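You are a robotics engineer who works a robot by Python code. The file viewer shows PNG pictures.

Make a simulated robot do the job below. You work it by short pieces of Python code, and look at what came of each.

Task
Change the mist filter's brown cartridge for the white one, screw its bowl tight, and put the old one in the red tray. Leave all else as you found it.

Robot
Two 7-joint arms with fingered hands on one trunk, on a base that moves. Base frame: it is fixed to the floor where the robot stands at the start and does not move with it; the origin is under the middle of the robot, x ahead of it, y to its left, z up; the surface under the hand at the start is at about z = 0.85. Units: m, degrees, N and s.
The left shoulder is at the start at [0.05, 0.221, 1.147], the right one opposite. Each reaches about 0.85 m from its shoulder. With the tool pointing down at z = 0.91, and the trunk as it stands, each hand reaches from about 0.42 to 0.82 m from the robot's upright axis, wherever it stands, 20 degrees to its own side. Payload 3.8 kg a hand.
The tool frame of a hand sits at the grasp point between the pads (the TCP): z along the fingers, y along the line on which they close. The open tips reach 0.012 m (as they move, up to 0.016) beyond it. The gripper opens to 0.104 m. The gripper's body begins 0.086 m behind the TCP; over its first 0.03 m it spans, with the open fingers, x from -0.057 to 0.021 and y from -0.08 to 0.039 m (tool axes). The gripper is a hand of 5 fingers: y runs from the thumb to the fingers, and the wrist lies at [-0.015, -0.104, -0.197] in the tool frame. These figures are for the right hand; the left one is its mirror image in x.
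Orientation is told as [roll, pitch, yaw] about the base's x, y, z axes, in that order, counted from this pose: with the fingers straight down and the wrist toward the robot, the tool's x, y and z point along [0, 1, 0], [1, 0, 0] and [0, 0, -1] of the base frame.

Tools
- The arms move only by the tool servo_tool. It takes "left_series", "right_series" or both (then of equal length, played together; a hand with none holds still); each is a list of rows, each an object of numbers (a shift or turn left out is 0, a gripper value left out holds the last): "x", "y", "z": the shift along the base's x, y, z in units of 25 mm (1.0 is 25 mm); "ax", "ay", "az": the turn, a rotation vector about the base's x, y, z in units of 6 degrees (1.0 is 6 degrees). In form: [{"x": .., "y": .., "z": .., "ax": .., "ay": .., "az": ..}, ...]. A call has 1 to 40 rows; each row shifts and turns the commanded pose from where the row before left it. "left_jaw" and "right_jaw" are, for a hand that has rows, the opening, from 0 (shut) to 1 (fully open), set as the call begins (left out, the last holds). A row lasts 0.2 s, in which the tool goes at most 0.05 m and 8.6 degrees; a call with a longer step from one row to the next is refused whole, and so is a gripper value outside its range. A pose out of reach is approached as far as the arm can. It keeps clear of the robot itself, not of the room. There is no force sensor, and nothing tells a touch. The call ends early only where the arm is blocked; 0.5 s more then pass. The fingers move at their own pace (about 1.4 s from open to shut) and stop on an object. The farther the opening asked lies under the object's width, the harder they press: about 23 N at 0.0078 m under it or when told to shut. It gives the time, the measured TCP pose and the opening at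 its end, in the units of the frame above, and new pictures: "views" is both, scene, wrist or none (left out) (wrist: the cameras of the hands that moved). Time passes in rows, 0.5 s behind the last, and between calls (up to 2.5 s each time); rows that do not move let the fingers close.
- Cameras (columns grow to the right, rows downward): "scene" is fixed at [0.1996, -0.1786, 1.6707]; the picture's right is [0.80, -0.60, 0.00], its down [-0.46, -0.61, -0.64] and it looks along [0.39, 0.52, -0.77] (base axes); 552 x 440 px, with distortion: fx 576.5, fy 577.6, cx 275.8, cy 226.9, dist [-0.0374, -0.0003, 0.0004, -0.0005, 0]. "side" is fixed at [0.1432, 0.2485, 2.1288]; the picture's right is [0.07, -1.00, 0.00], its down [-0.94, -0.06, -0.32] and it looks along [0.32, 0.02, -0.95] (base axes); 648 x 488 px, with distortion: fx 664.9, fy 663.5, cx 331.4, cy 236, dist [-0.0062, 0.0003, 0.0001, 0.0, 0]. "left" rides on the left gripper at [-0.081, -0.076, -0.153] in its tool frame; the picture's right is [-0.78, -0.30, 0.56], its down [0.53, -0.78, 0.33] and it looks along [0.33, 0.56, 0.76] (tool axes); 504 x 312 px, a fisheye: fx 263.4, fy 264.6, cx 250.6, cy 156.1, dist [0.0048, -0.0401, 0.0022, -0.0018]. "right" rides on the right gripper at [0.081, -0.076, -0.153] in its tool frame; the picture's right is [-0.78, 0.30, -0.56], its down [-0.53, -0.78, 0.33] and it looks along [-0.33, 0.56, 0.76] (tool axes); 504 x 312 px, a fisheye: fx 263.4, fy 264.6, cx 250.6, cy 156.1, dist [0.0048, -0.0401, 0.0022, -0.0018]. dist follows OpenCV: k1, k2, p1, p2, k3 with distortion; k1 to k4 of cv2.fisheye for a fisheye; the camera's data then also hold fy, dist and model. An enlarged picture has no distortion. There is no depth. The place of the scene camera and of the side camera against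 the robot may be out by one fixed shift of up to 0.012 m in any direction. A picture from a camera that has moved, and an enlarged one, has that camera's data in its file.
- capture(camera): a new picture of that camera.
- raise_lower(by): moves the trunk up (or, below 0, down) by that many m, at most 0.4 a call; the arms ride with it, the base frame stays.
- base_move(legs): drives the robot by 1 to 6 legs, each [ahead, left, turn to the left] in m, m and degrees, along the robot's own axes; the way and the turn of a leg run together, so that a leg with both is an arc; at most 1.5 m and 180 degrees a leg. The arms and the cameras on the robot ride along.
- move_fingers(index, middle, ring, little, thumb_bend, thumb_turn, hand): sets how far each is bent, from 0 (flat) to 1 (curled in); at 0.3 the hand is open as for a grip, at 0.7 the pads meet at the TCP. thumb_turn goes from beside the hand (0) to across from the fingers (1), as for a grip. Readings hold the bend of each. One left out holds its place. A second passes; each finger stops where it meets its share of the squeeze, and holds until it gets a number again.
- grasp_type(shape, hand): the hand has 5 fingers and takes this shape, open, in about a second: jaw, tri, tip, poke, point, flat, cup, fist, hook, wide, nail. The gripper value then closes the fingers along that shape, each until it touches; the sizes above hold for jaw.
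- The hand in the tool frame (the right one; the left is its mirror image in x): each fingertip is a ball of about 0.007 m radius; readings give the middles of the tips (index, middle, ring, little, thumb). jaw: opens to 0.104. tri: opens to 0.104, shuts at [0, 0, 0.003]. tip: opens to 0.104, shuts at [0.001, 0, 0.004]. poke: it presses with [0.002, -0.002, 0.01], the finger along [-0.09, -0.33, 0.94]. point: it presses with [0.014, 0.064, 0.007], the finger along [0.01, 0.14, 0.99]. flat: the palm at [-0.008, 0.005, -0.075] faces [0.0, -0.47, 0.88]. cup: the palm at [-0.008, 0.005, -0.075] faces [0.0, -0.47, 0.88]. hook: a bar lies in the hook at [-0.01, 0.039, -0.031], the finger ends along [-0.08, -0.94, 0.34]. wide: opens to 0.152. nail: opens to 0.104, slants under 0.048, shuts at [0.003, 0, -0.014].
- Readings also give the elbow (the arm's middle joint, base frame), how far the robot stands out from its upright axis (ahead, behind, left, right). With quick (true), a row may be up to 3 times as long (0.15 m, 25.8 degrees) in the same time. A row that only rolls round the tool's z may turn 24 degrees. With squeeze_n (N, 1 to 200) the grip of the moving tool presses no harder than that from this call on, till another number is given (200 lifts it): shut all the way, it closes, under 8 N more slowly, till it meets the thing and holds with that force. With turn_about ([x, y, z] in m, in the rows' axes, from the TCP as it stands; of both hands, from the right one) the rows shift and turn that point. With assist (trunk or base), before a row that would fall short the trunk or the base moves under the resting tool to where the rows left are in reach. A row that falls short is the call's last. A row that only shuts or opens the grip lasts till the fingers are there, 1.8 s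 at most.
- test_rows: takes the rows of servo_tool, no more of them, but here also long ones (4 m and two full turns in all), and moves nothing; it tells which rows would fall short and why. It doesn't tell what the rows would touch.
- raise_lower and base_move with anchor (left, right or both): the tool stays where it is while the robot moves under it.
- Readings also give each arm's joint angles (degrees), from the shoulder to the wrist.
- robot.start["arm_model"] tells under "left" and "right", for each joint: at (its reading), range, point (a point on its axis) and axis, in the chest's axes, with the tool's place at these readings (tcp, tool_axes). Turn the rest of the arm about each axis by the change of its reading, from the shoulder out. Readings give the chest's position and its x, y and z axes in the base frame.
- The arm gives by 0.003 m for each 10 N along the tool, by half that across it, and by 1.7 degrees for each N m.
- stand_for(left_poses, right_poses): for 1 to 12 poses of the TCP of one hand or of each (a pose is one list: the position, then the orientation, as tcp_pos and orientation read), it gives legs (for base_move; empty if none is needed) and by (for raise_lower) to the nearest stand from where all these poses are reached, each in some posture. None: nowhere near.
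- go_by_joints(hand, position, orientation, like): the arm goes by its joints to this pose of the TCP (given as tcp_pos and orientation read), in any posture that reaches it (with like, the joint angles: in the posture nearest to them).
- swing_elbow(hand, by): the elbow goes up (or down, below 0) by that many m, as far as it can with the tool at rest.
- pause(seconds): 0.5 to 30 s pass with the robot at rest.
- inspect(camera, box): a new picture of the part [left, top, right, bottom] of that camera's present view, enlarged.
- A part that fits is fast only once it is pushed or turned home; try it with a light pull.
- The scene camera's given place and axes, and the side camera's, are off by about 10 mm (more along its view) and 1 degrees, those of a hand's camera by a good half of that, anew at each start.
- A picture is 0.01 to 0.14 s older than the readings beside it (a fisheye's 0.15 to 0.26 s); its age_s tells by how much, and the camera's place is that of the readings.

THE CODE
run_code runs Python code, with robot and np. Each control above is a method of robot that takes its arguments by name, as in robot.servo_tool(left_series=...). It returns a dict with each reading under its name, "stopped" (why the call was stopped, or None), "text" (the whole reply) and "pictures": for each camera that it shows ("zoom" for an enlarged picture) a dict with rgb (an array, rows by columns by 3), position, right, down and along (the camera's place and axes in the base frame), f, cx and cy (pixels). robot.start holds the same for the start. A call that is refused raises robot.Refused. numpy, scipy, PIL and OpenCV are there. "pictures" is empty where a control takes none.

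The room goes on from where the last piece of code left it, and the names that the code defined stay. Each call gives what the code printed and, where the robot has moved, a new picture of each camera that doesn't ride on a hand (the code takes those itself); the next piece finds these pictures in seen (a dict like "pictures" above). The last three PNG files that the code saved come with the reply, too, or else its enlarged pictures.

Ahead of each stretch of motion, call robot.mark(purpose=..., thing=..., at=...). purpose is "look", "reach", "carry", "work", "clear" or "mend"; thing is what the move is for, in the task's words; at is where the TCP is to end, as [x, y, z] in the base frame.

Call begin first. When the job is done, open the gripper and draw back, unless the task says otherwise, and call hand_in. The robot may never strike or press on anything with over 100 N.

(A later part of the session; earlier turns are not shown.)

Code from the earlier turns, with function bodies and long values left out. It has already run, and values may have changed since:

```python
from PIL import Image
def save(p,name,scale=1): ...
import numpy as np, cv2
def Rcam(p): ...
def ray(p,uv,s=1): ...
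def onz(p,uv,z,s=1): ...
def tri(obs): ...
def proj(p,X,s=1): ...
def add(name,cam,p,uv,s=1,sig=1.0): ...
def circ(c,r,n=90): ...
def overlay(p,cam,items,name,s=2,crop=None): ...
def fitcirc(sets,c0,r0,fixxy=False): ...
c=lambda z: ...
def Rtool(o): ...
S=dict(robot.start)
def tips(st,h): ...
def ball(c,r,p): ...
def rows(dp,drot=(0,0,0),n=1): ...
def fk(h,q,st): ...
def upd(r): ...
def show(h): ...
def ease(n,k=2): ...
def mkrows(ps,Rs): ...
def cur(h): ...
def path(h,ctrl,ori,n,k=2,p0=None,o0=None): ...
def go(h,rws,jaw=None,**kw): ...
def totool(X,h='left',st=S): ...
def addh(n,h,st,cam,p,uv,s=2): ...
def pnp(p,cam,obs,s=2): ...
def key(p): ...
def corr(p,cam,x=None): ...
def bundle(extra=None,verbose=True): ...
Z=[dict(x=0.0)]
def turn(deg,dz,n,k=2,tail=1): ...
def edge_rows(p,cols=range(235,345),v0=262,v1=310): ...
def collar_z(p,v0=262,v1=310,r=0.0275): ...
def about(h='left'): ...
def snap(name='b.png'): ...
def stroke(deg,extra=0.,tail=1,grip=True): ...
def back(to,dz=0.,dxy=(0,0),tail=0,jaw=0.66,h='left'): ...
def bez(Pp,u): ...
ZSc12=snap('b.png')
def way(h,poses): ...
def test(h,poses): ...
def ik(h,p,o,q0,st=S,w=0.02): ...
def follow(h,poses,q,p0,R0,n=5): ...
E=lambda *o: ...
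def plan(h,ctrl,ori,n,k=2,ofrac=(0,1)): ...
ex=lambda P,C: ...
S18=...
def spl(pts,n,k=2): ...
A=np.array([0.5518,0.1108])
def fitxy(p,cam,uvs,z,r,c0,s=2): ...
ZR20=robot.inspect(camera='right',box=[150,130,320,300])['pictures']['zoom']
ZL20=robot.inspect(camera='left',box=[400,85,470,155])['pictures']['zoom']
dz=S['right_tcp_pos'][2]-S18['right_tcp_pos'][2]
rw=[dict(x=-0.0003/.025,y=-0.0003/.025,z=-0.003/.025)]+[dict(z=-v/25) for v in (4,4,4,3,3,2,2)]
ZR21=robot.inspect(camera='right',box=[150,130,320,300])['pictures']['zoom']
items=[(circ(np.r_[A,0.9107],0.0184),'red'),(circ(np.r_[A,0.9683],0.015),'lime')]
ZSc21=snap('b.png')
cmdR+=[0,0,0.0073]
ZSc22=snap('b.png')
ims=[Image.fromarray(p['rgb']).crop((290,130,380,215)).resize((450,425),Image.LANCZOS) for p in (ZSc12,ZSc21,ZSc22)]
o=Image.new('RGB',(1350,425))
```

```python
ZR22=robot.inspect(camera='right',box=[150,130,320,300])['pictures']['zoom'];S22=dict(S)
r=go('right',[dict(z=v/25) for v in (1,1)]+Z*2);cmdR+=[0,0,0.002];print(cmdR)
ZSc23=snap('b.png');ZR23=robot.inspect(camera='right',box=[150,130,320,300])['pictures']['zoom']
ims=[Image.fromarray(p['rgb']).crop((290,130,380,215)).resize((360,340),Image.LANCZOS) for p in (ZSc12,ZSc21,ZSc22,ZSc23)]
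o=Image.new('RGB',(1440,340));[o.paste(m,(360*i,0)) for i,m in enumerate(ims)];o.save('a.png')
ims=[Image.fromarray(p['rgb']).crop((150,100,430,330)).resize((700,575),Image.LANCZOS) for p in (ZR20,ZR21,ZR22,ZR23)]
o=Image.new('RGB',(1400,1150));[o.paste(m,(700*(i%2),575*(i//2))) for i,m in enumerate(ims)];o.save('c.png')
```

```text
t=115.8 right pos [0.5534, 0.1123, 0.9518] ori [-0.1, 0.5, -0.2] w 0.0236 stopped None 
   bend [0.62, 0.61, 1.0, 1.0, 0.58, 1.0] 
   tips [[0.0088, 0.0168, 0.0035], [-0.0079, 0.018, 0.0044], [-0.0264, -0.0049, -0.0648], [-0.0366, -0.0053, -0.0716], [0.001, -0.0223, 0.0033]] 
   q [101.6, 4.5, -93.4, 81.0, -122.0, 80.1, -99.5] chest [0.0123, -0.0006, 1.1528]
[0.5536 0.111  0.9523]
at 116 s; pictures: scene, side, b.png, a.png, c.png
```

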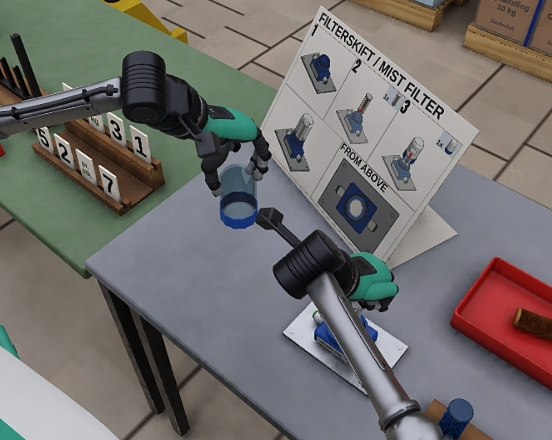

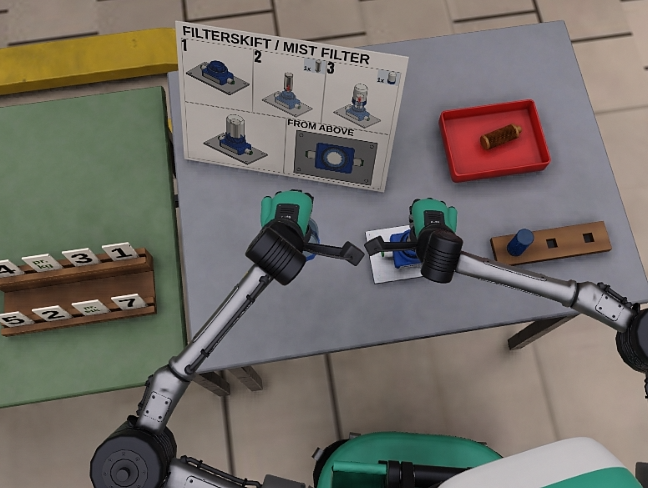

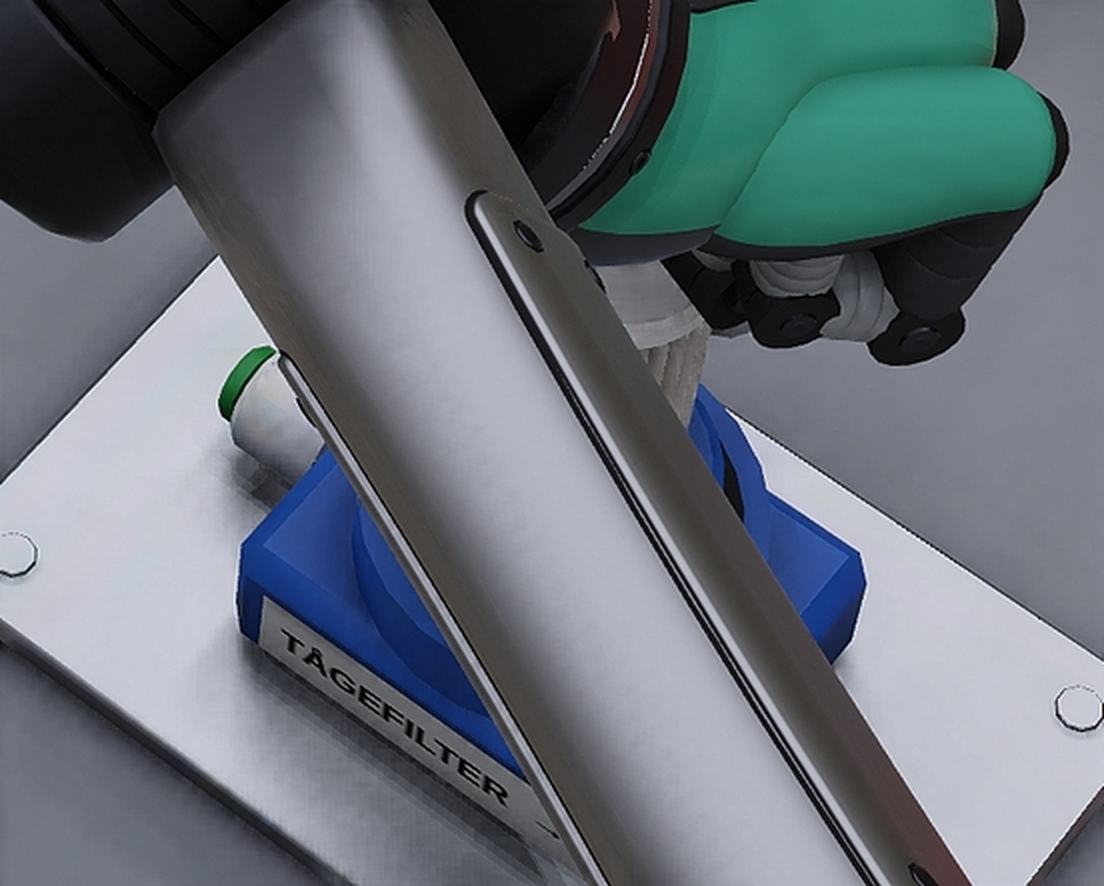

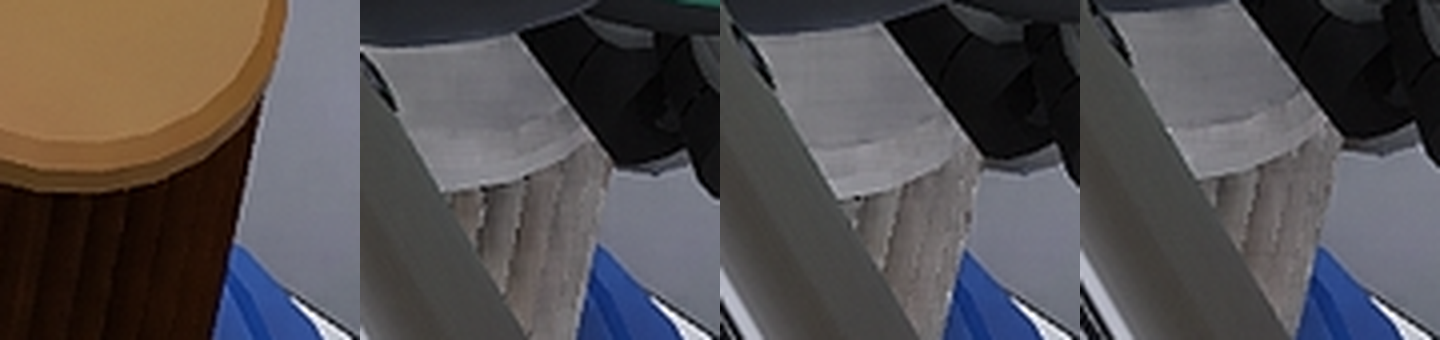

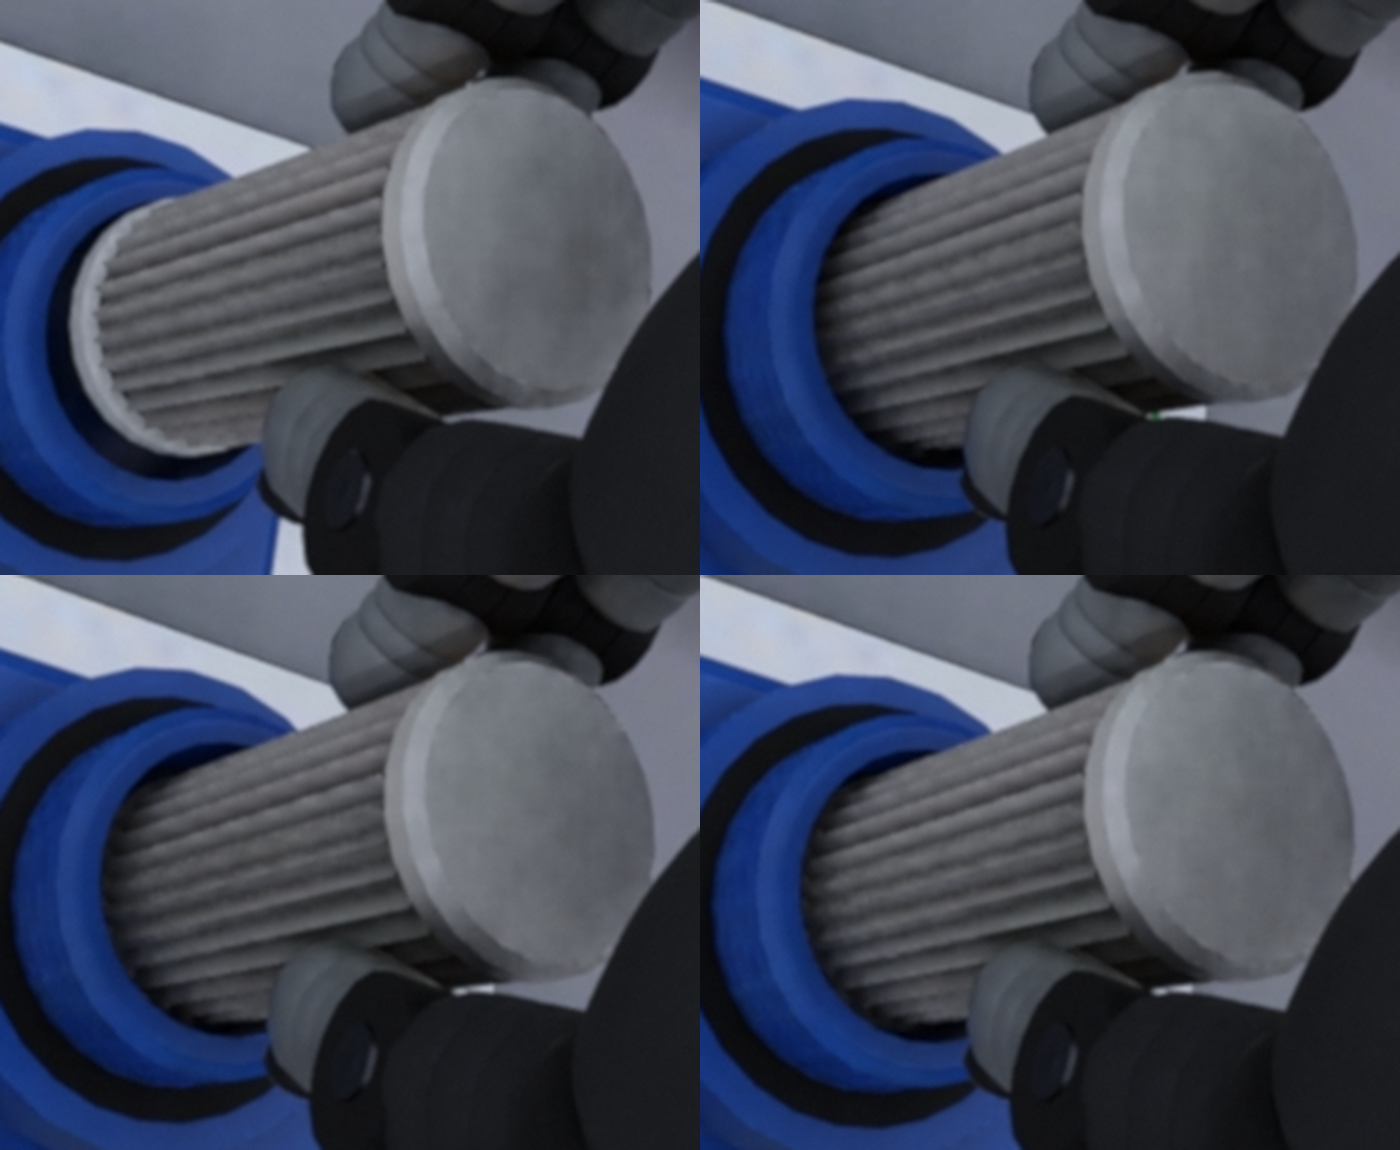

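```python
S23=dict(S)
# hand-camera pose from the plate, then the cartridge top from hand + scene camera
import scipy.ndimage as ndi
def shift(a,b,box):
    x0,y0,x1,y1=box;ga=cv2.cvtColor(a['rgb'],cv2.COLOR_RGB2GRAY).astype(np.float32);gb=cv2.cvtColor(b['rgb'],cv2.COLOR_RGB2GRAY).astype(np.float32)
    m=8;res=cv2.matchTemplate(gb[y0-m:y1+m,x0-m:x1+m],ga[y0:y1,x0:x1],cv2.TM_CCOEFF_NORMED);j,i=np.unravel_index(res.argmax(),res.shape)
    f=lambda l,c,r:(l-r)/(2*(l-2*c+r))
    try: return np.array([i-m+f(*res[j,i-1:i+2]),j-m+f(*res[j-1:j+2,i])]).round(2),round(float(res.max()),2)
    except Exception: return np.array([i-m,j-m]),res.max()
for n,(a,b) in {'21-22':(ZR21,ZR22),'22-23':(ZR22,ZR23),'21-23':(ZR21,ZR23)}.items():
    print(n,'top',shift(a,b,(295,140,345,240)),'body corner',shift(a,b,(45,270,100,330)),'bolt',shift(a,b,(305,385,345,440)),'oring',shift(a,b,(135,160,190,300)))
for n,(a,b) in {'21-22':(ZSc21,ZSc22),'22-23':(ZSc22,ZSc23)}.items():
    print(n,'cap',shift(a,b,(325,160,345,185)),'knuckle',shift(a,b,(440,160,480,192)),'hand',shift(a,b,(440,30,535,110)))
def redge(p,rowsr,u0=335,u1=362):
    g=p['rgb'].astype(float);g=g[...,2]-g[...,0];out=[]
    for v in rowsr:
        d=np.diff(g[v,u0:u1]);i=d.argmax();w=np.clip(d[max(i-1,0):i+2],0,None);out.append(u0+0.5+(w@np.arange(max(i-1,0),max(i-1,0)+len(w)))/w.sum())
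    return np.array(out)
for n,p in (('brown',ZSc12),('21',ZSc21),('22',ZSc22),('23',ZSc23)): print(n,redge(p,range(176,190)).mean().round(2),redge(p,range(196,208)).mean().round(2))
ims=[Image.fromarray(p['rgb']).crop((310,150,360,200)).resize((500,500),Image.BICUBIC) for p in (ZSc12,ZSc21,ZSc22,ZSc23)]
o=Image.new('RGB',(1000,1000));[o.paste(m,(500*(i%2),500*(i//2))) for i,m in enumerate(ims)];o.save('a.png')
```

```text
21-22 top (array([0.84, 1.38]), 0.99) body corner (array([-4.03, -4.5 ]), 0.99) bolt (array([-5.25, -4.25]), 0.99) oring (array([-4.56, -2.71]), 0.99)
22-23 top (array([-0.06, -0.08]), 0.99) body corner (array([0.65, 2.24]), 0.99) bolt (array([-0.7 ,  1.35]), 0.99) oring (array([0.07, 2.69]), 0.99)
21-23 top (array([0.8 , 1.32]), 0.98) body corner (array([-3.3 , -2.46]), 0.98) bolt (array([-5.95, -2.91]), 1.0) oring (array([-4.48, -0.27]), 0.99)
21-22 cap (array([3.95, 2.12]), 0.86) knuckle (array([ 2.45, -0.94]), 0.97) hand (array([ 3.04, -2.13]), 0.99)
22-23 cap (array([-0.68, -4.86]), 0.92) knuckle (array([-0.51, -4.89]), 0.98) hand (array([-0.37, -5.48]), 0.96)
brown 348.9 345.25
21 350.28 346.27
22 352.77 348.16
23 351.01 346.58
at 116 s; pictures: a.png
```

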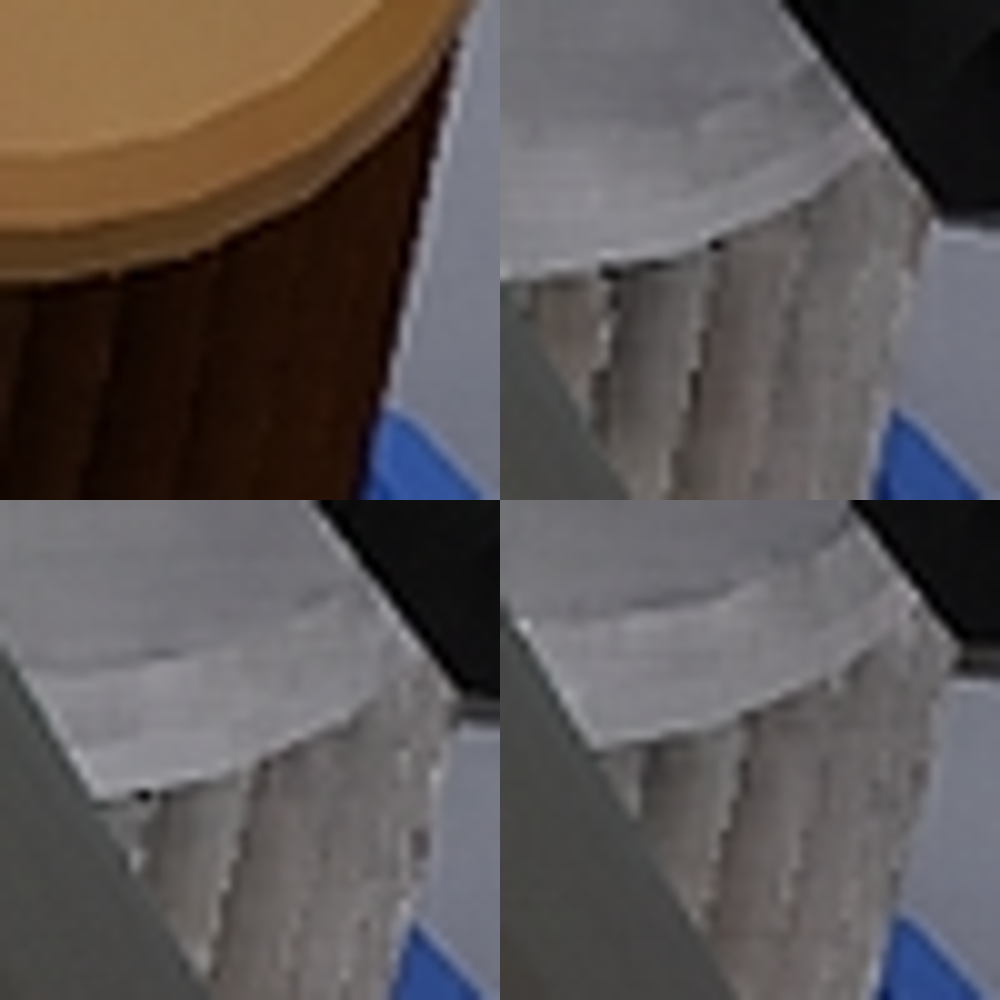

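```python
robot.mark(purpose='mend',thing='the white cartridge',at=[0.5524,0.112,0.9495])
r=go('right',[dict(z=v/25,y=0.0002/.025) for v in (3,6,5,3)]);cmdR+=[0,0.0008,0.017]
r=go('right',[dict(z=-v/25) for v in (3,4,4,4,4,3,2,2,1.5)]+Z*2);cmdR+=[0,0,-0.0275];print(cmdR);S24=dict(S)
ZSc24=snap('b.png');ZR24=robot.inspect(camera='right',box=[150,130,320,300])['pictures']['zoom']
def state(zsc,zr):
    print('cap vs 21',shift(ZSc21,zsc,(325,160,345,185)),'edge',redge(zsc,range(176,190)).mean().round(2),redge(zsc,range(196,208)).mean().round(2),'in hand vs free',shift(ZR23,zr,(295,140,345,240)))
state(ZSc24,ZR24)
ims=[Image.fromarray(p['rgb']).crop((310,150,360,200)).resize((500,500),Image.BICUBIC) for p in (ZSc12,ZSc21,ZSc24)]
o=Image.new('RGB',(1500,500));[o.paste(m,(500*i,0)) for i,m in enumerate(ims)];o.save('a.png')
```

```text
t=116.9 right pos [0.5527, 0.1122, 0.9697] ori [-0.1, 0.5, -0.2] w 0.0223 stopped None 
   bend [0.62, 0.61, 1.0, 1.0, 0.58, 1.0] 
   tips [[0.0091, 0.0188, 0.003], [-0.0079, 0.018, 0.0044], [-0.0264, -0.0049, -0.0648], [-0.0366, -0.0053, -0.0716], [0.0007, -0.0202, 0.0023]] 
   q [103.0, 4.4, -92.2, 80.8, -120.7, 81.3, -100.4] chest [0.0123, -0.0006, 1.1528]
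t=119.2 right pos [0.5526, 0.113, 0.9497] ori [0.1, 0.1, -0.2] w 0.0223 stopped None 
   bend [0.62, 0.62, 1.0, 1.0, 0.58, 1.0] 
   tips [[0.0092, 0.0172, 0.0041], [-0.0079, 0.018, 0.0044], [-0.0264, -0.0049, -0.0648], [-0.0366, -0.0053, -0.0716], [0.0007, -0.0202, 0.0023]] 
   q [101.3, 4.3, -93.9, 80.9, -122.6, 79.5, -98.9] chest [0.0098, 0.0006, 1.1528]
[0.5536 0.1118 0.9418]
cap vs 21 (array([-1.86, -0.81]), 0.8) edge 348.46 344.63 in hand vs free (array([ 0.2 , -2.44]), 0.98)
at 119 s; pictures: scene, side, b.png, a.png
```

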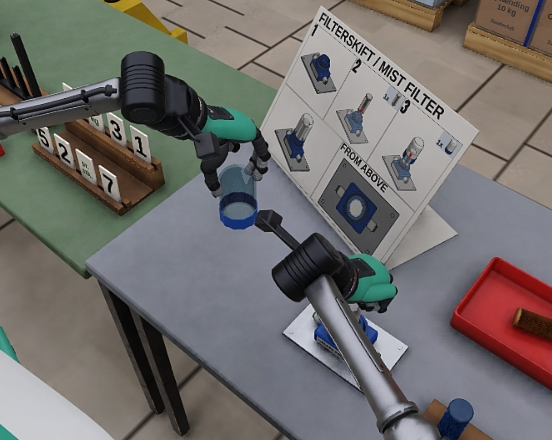

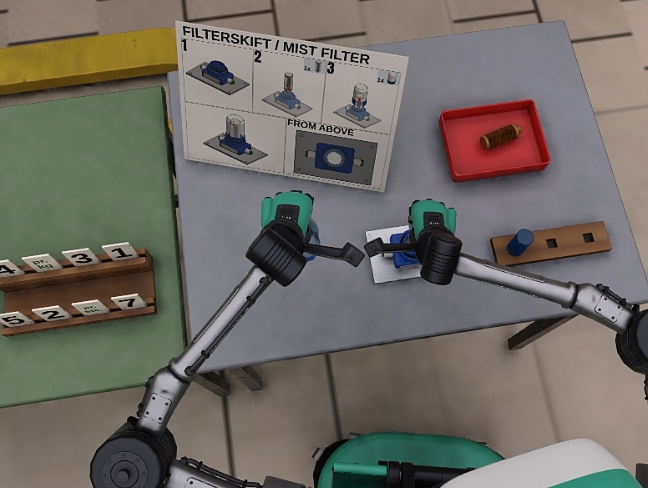

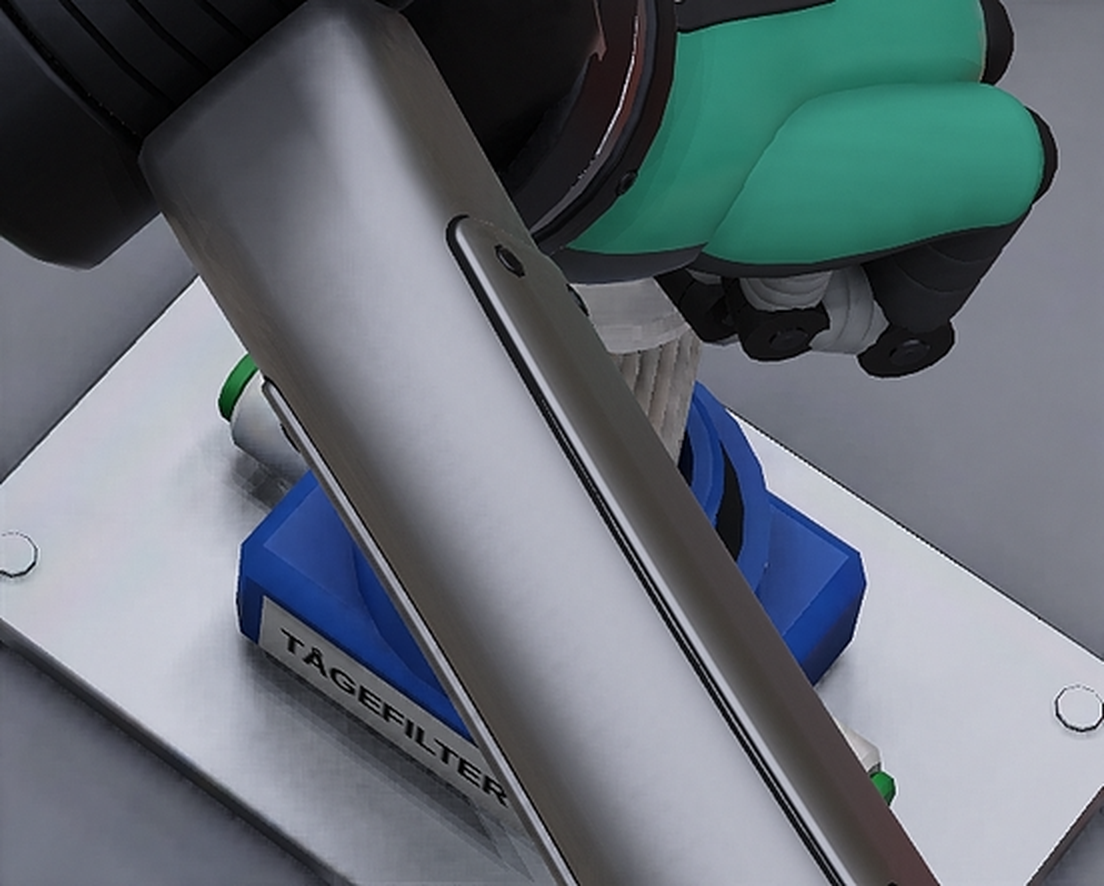

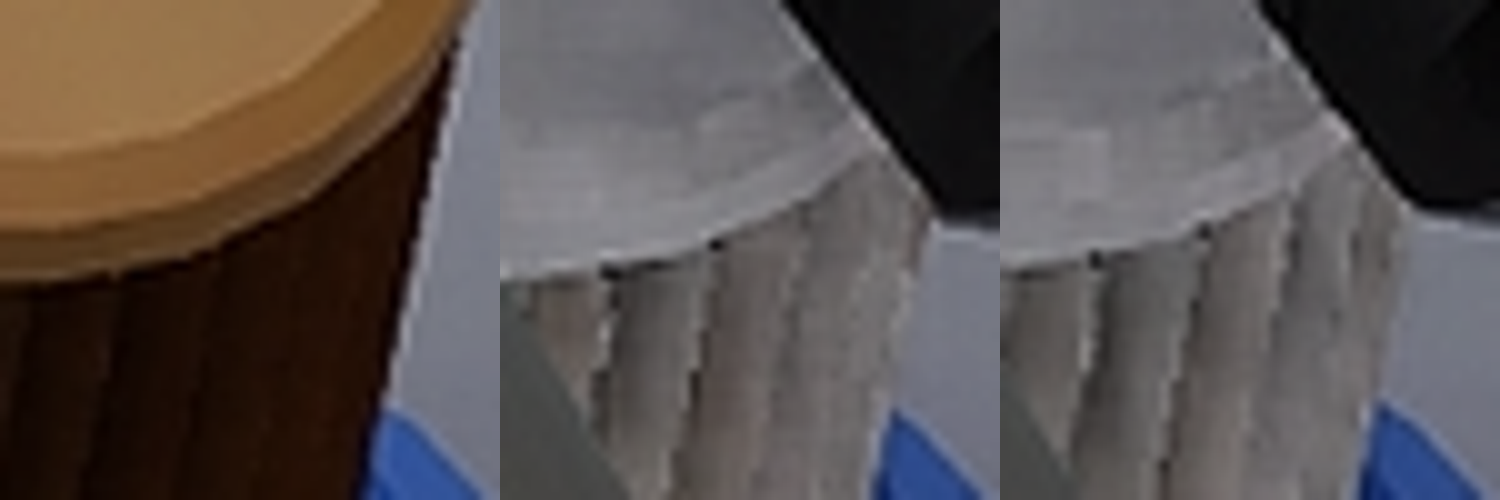

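```python
robot.mark(purpose='work',thing='the white cartridge',at=[0.5524,0.112,0.9505])
r=go('right',[dict(z=v/25) for v in (2.5,2.2,1.5)]+Z*2);cmdR+=[0,0,0.0062];print(cmdR);S25=dict(S)
ZSc25=snap('b.png');ZR25=robot.inspect(camera='right',box=[150,130,320,300])['pictures']['zoom']
state(ZSc25,ZR25);print('cap vs 24',shift(ZSc24,ZSc25,(322,160,342,185)),'hand',shift(ZSc24,ZSc25,(440,160,480,192)))
ims=[Image.fromarray(p['rgb']).crop((310,150,360,200)).resize((500,500),Image.BICUBIC) for p in (ZSc12,ZSc24,ZSc25)]
o=Image.new('RGB',(1500,500));[o.paste(m,(500*i,0)) for i,m in enumerate(ims)];o.save('a.png')
```

```text
t=120.3 right pos [0.5527, 0.1121, 0.9509] ori [-0.2, 0.4, -0.1] w 0.0222 stopped None 
   bend [0.62, 0.61, 1.0, 1.0, 0.58, 1.0] 
   tips [[0.0092, 0.0172, 0.0041], [-0.0079, 0.018, 0.0044], [-0.0264, -0.0049, -0.0648], [-0.0366, -0.0053, -0.0716], [0.0007, -0.0202, 0.0023]] 
   q [101.5, 4.2, -93.8, 80.8, -122.1, 79.7, -99.2] chest [0.0104, 0.0007, 1.1522]
[0.5536 0.1118 0.948 ]
cap vs 21 (array([-0.31, -2.19]), 0.86) edge 349.0 345.13 in hand vs free (array([-0.98, -2.04]), 0.99)
cap vs 24 (array([ 1.01, -0.98]), 0.89) hand (array([ 1.59, -3.04]), 0.98)
at 120 s; pictures: scene, side, b.png, a.png
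```

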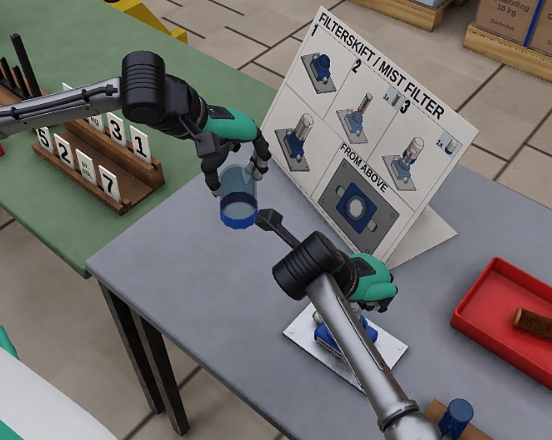

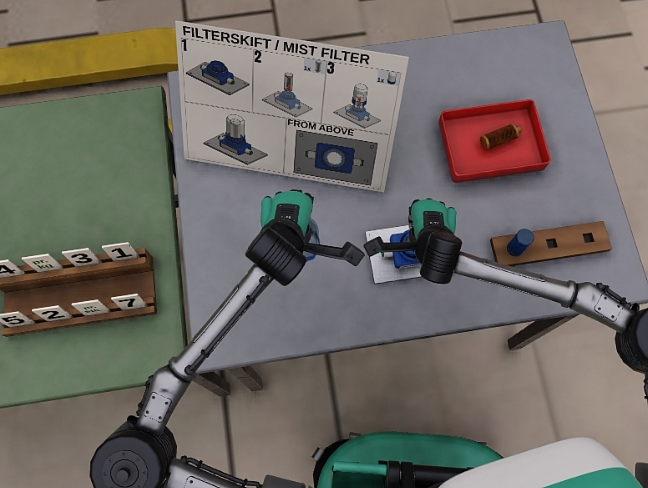

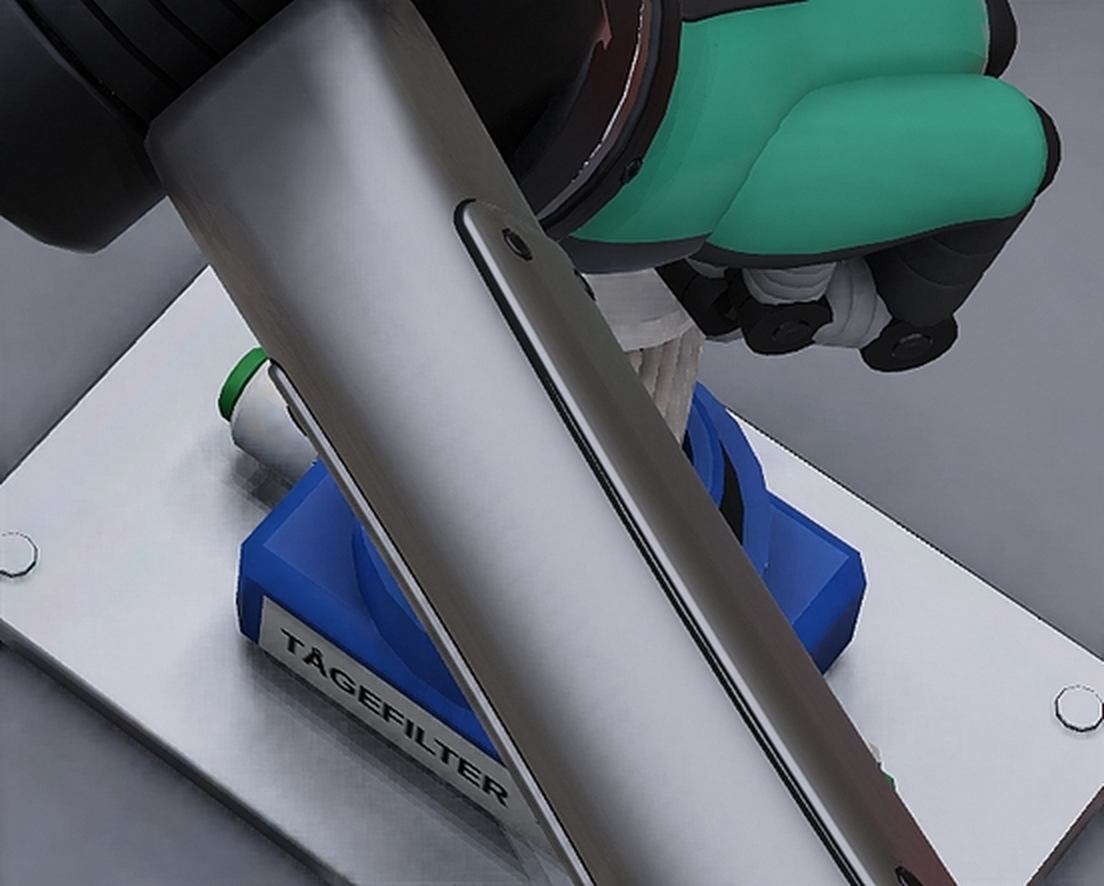

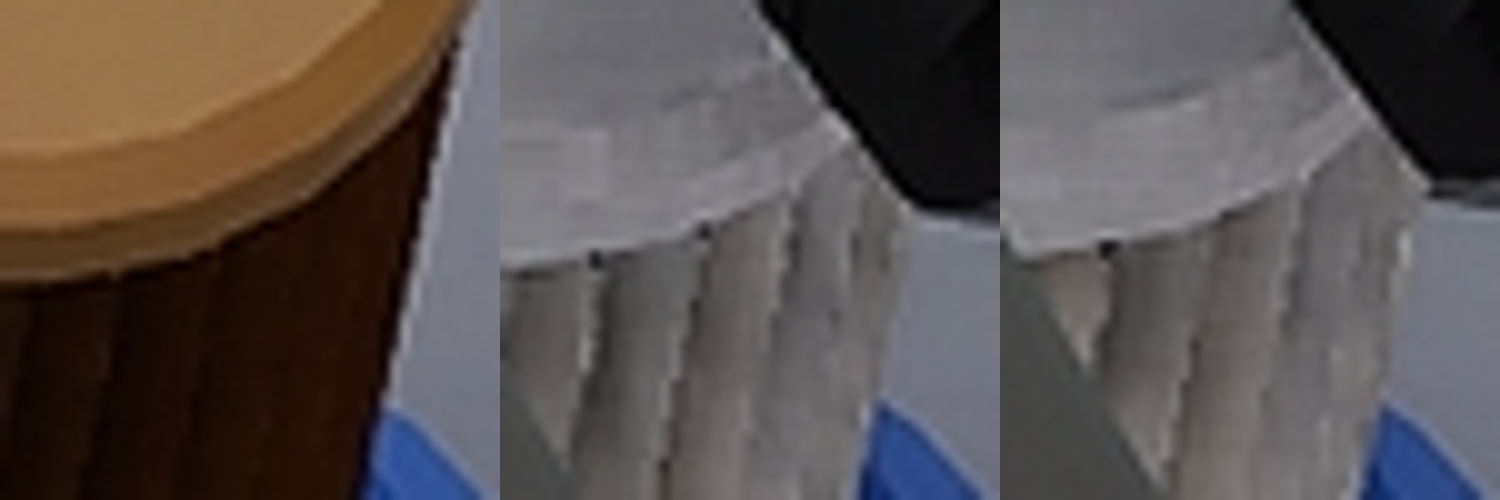

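```python
robot.mark(purpose='clear',thing='the white cartridge',at=[0.5524,0.112,0.949])
r=go('right',Z*3,jaw=0.47);S26=dict(S)
ZSc26=snap('b.png');ZR26=robot.inspect(camera='right',box=[150,130,320,300])['pictures']['zoom']
state(ZSc26,ZR26);print('cap vs 24',shift(ZSc24,ZSc26,(322,160,342,185)))
ims=[Image.fromarray(p['rgb']).crop((310,150,360,200)).resize((500,500),Image.BICUBIC) for p in (ZSc12,ZSc25,ZSc26)]
o=Image.new('RGB',(1500,500));[o.paste(m,(500*i,0)) for i,m in enumerate(ims)];o.save('a.png')
items=[(circ(np.r_[A,0.9107],0.0184),'red'),(circ(np.r_[A,0.9683],0.015),'lime')]
overlay(ZR26,'right',items,'c.png')
```

```text
t=122.1 right pos [0.5521, 0.1125, 0.9478] ori [-0.2, 0.5, -0.1] w 0.0485 stopped None 
   bend [0.51, 0.51, 0.95, 0.96, 0.5, 1.0] 
   tips [[0.0096, 0.0311, 0.0041], [-0.0079, 0.0312, 0.0037], [-0.0247, -0.0072, -0.056], [-0.037, -0.0083, -0.0617], [0.0003, -0.0333, 0.003]] 
   q [101.4, 4.2, -93.9, 80.8, -122.1, 79.7, -99.2] chest [0.0107, 0.0008, 1.1523]
cap vs 21 (array([-1.04, -0.89]), 0.82) edge 348.51 344.84 in hand vs free (array([ 2.73, -0.88]), 0.88)
cap vs 24 (array([0.25, 0.38]), 0.89)
at 122 s; pictures: scene, side, b.png, a.png, c.png
```

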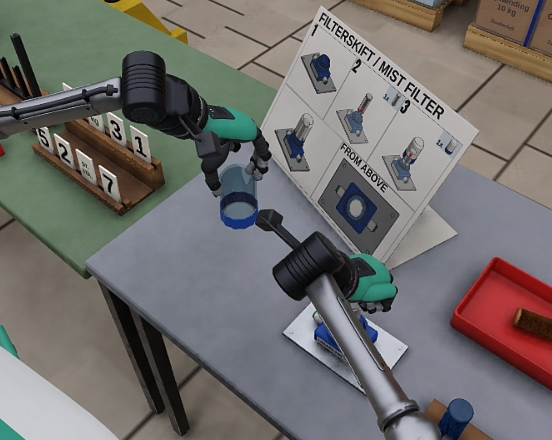

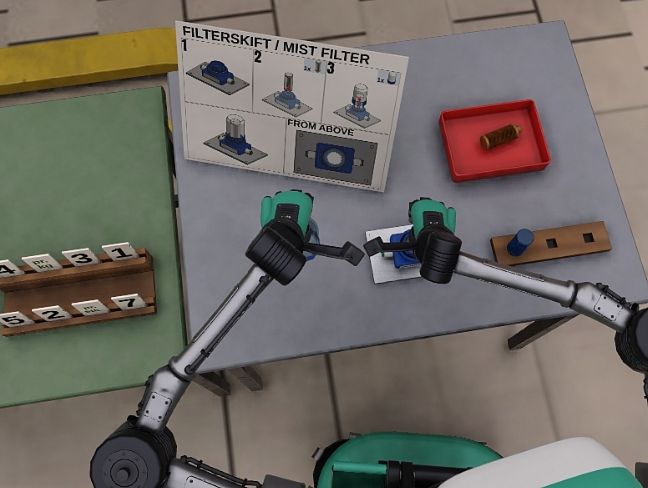

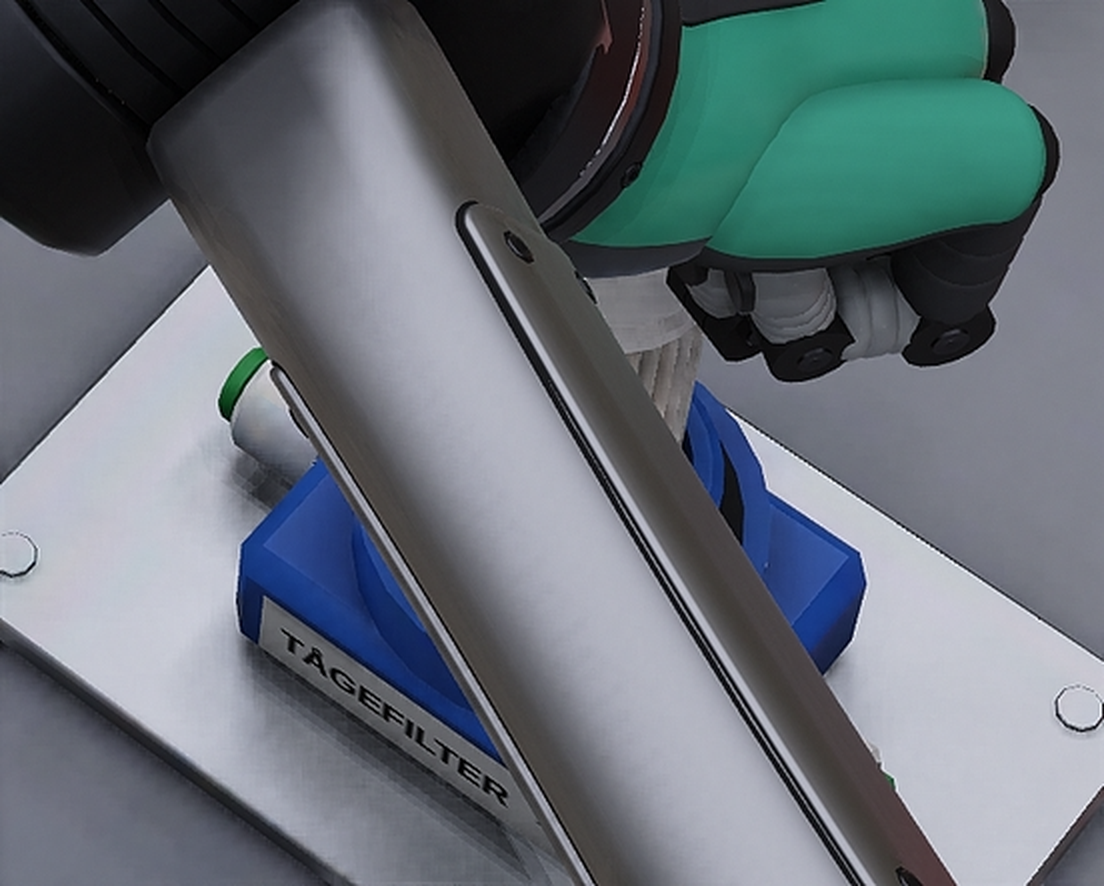

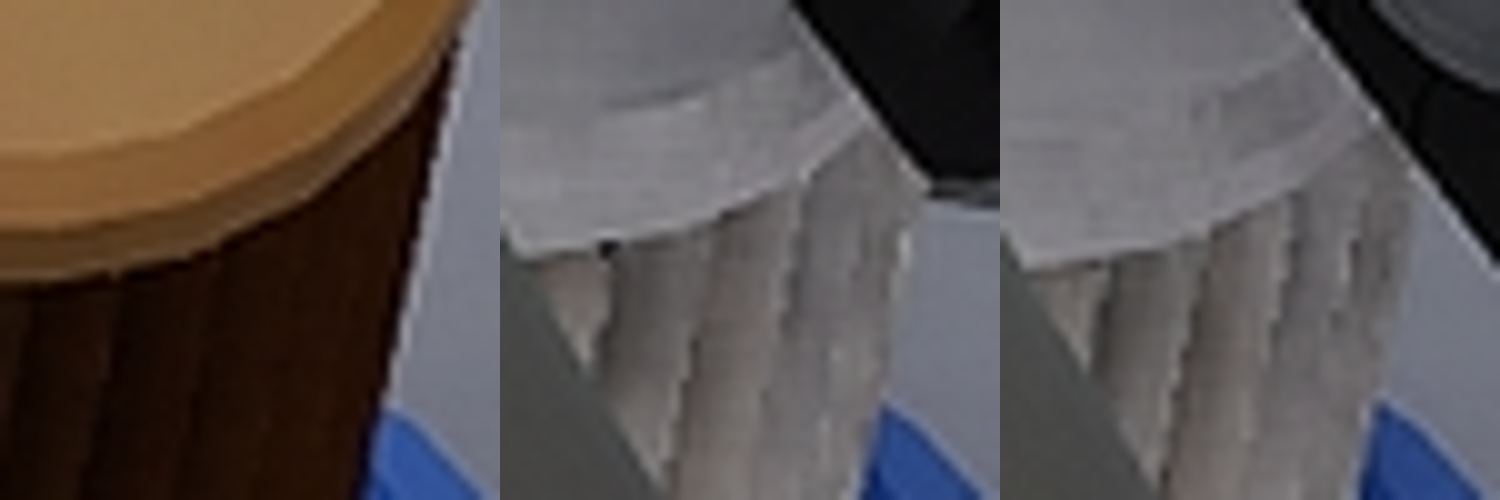

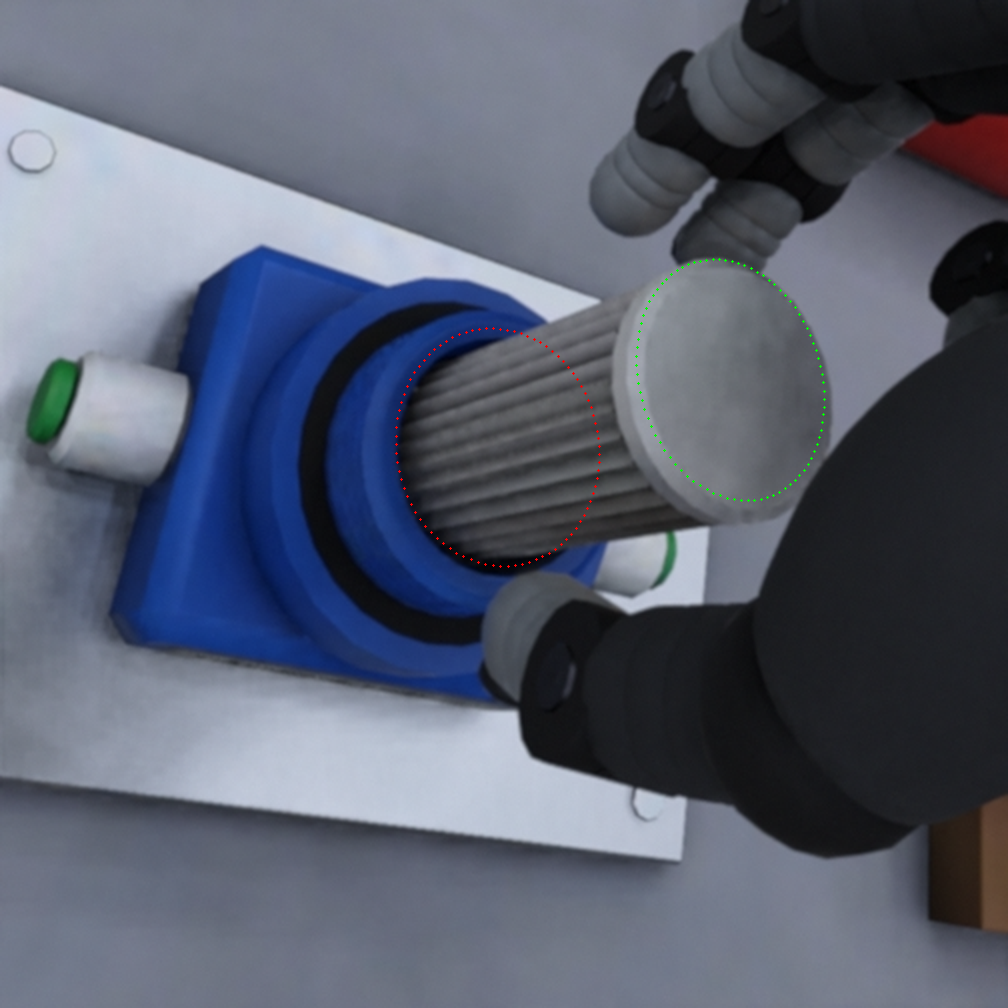

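```python
robot.mark(purpose='work',thing='the white cartridge',at=[0.5524,0.112,0.953])
r=go('right',Z*2,jaw=0.0,squeeze_n=1.5)
ZSc27=snap('b.png');ZR27=robot.inspect(camera='right',box=[150,130,320,300])['pictures']['zoom']
print('cap vs 26',shift(ZSc26,ZSc27,(322,160,342,185)))
r=go('right',[dict(z=v/25) for v in (1.5,2,1.5)]+Z*2);cmdR+=[0,0,0.005]
ZSc28=snap('b.png');ZR28=robot.inspect(camera='right',box=[150,130,320,300])['pictures']['zoom']
print('cap vs 26',shift(ZSc26,ZSc28,(322,160,342,185)),'in hand',shift(ZR27,ZR28,(300,140,345,240)))
ims=[Image.fromarray(p['rgb']).crop((300,135,370,205)).resize((490,490),Image.BICUBIC) for p in (ZSc26,ZSc27,ZSc28)]
o=Image.new('RGB',(1470,490));[o.paste(m,(490*i,0)) for i,m in enumerate(ims)];o.save('a.png')
ims=[Image.fromarray(p['rgb']).crop((150,100,430,330)).resize((700,575),Image.LANCZOS) for p in (ZR27,ZR28)]
o=Image.new('RGB',(1400,575));[o.paste(m,(700*i,0)) for i,m in enumerate(ims)];o.save('c.png')
```

```text
t=123.6 right pos [0.5523, 0.1124, 0.9481] ori [-0.2, 0.5, -0.1] w 0.0252 stopped None 
   bend [0.61, 0.61, 0.96, 0.97, 0.58, 1.0] 
   tips [[0.0086, 0.018, 0.0037], [-0.0082, 0.018, 0.0044], [-0.0249, -0.0073, -0.0578], [-0.036, -0.0079, -0.063], [0.0006, -0.0245, 0.0033]] 
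   q [101.4, 4.2, -93.9, 80.8, -122.1, 79.7, -99.2] chest [0.0107, 0.0008, 1.1523]
cap vs 26 (array([-2.88,  2.32]), 0.85)
t=125.2 right pos [0.5524, 0.1107, 0.9534] ori [-0.3, 0.5, -0.1] w 0.0254 stopped None 
   bend [0.61, 0.61, 0.97, 0.98, 0.57, 1.0] 
   tips [[0.0086, 0.018, 0.0037], [-0.0082, 0.018, 0.0044], [-0.025, -0.0069, -0.0575], [-0.0359, -0.0083, -0.0639], [0.0006, -0.0245, 0.0033]] 
   q [101.9, 4.4, -93.6, 81.1, -121.8, 80.1, -99.3] chest [0.0109, 0.0008, 1.1523]
cap vs 26 (array([-2.71, -3.03]), 0.83) in hand (array([ 0.97, -1.55]), 0.97)
at 125 s; pictures: scene, side, b.png, a.png, c.png
```

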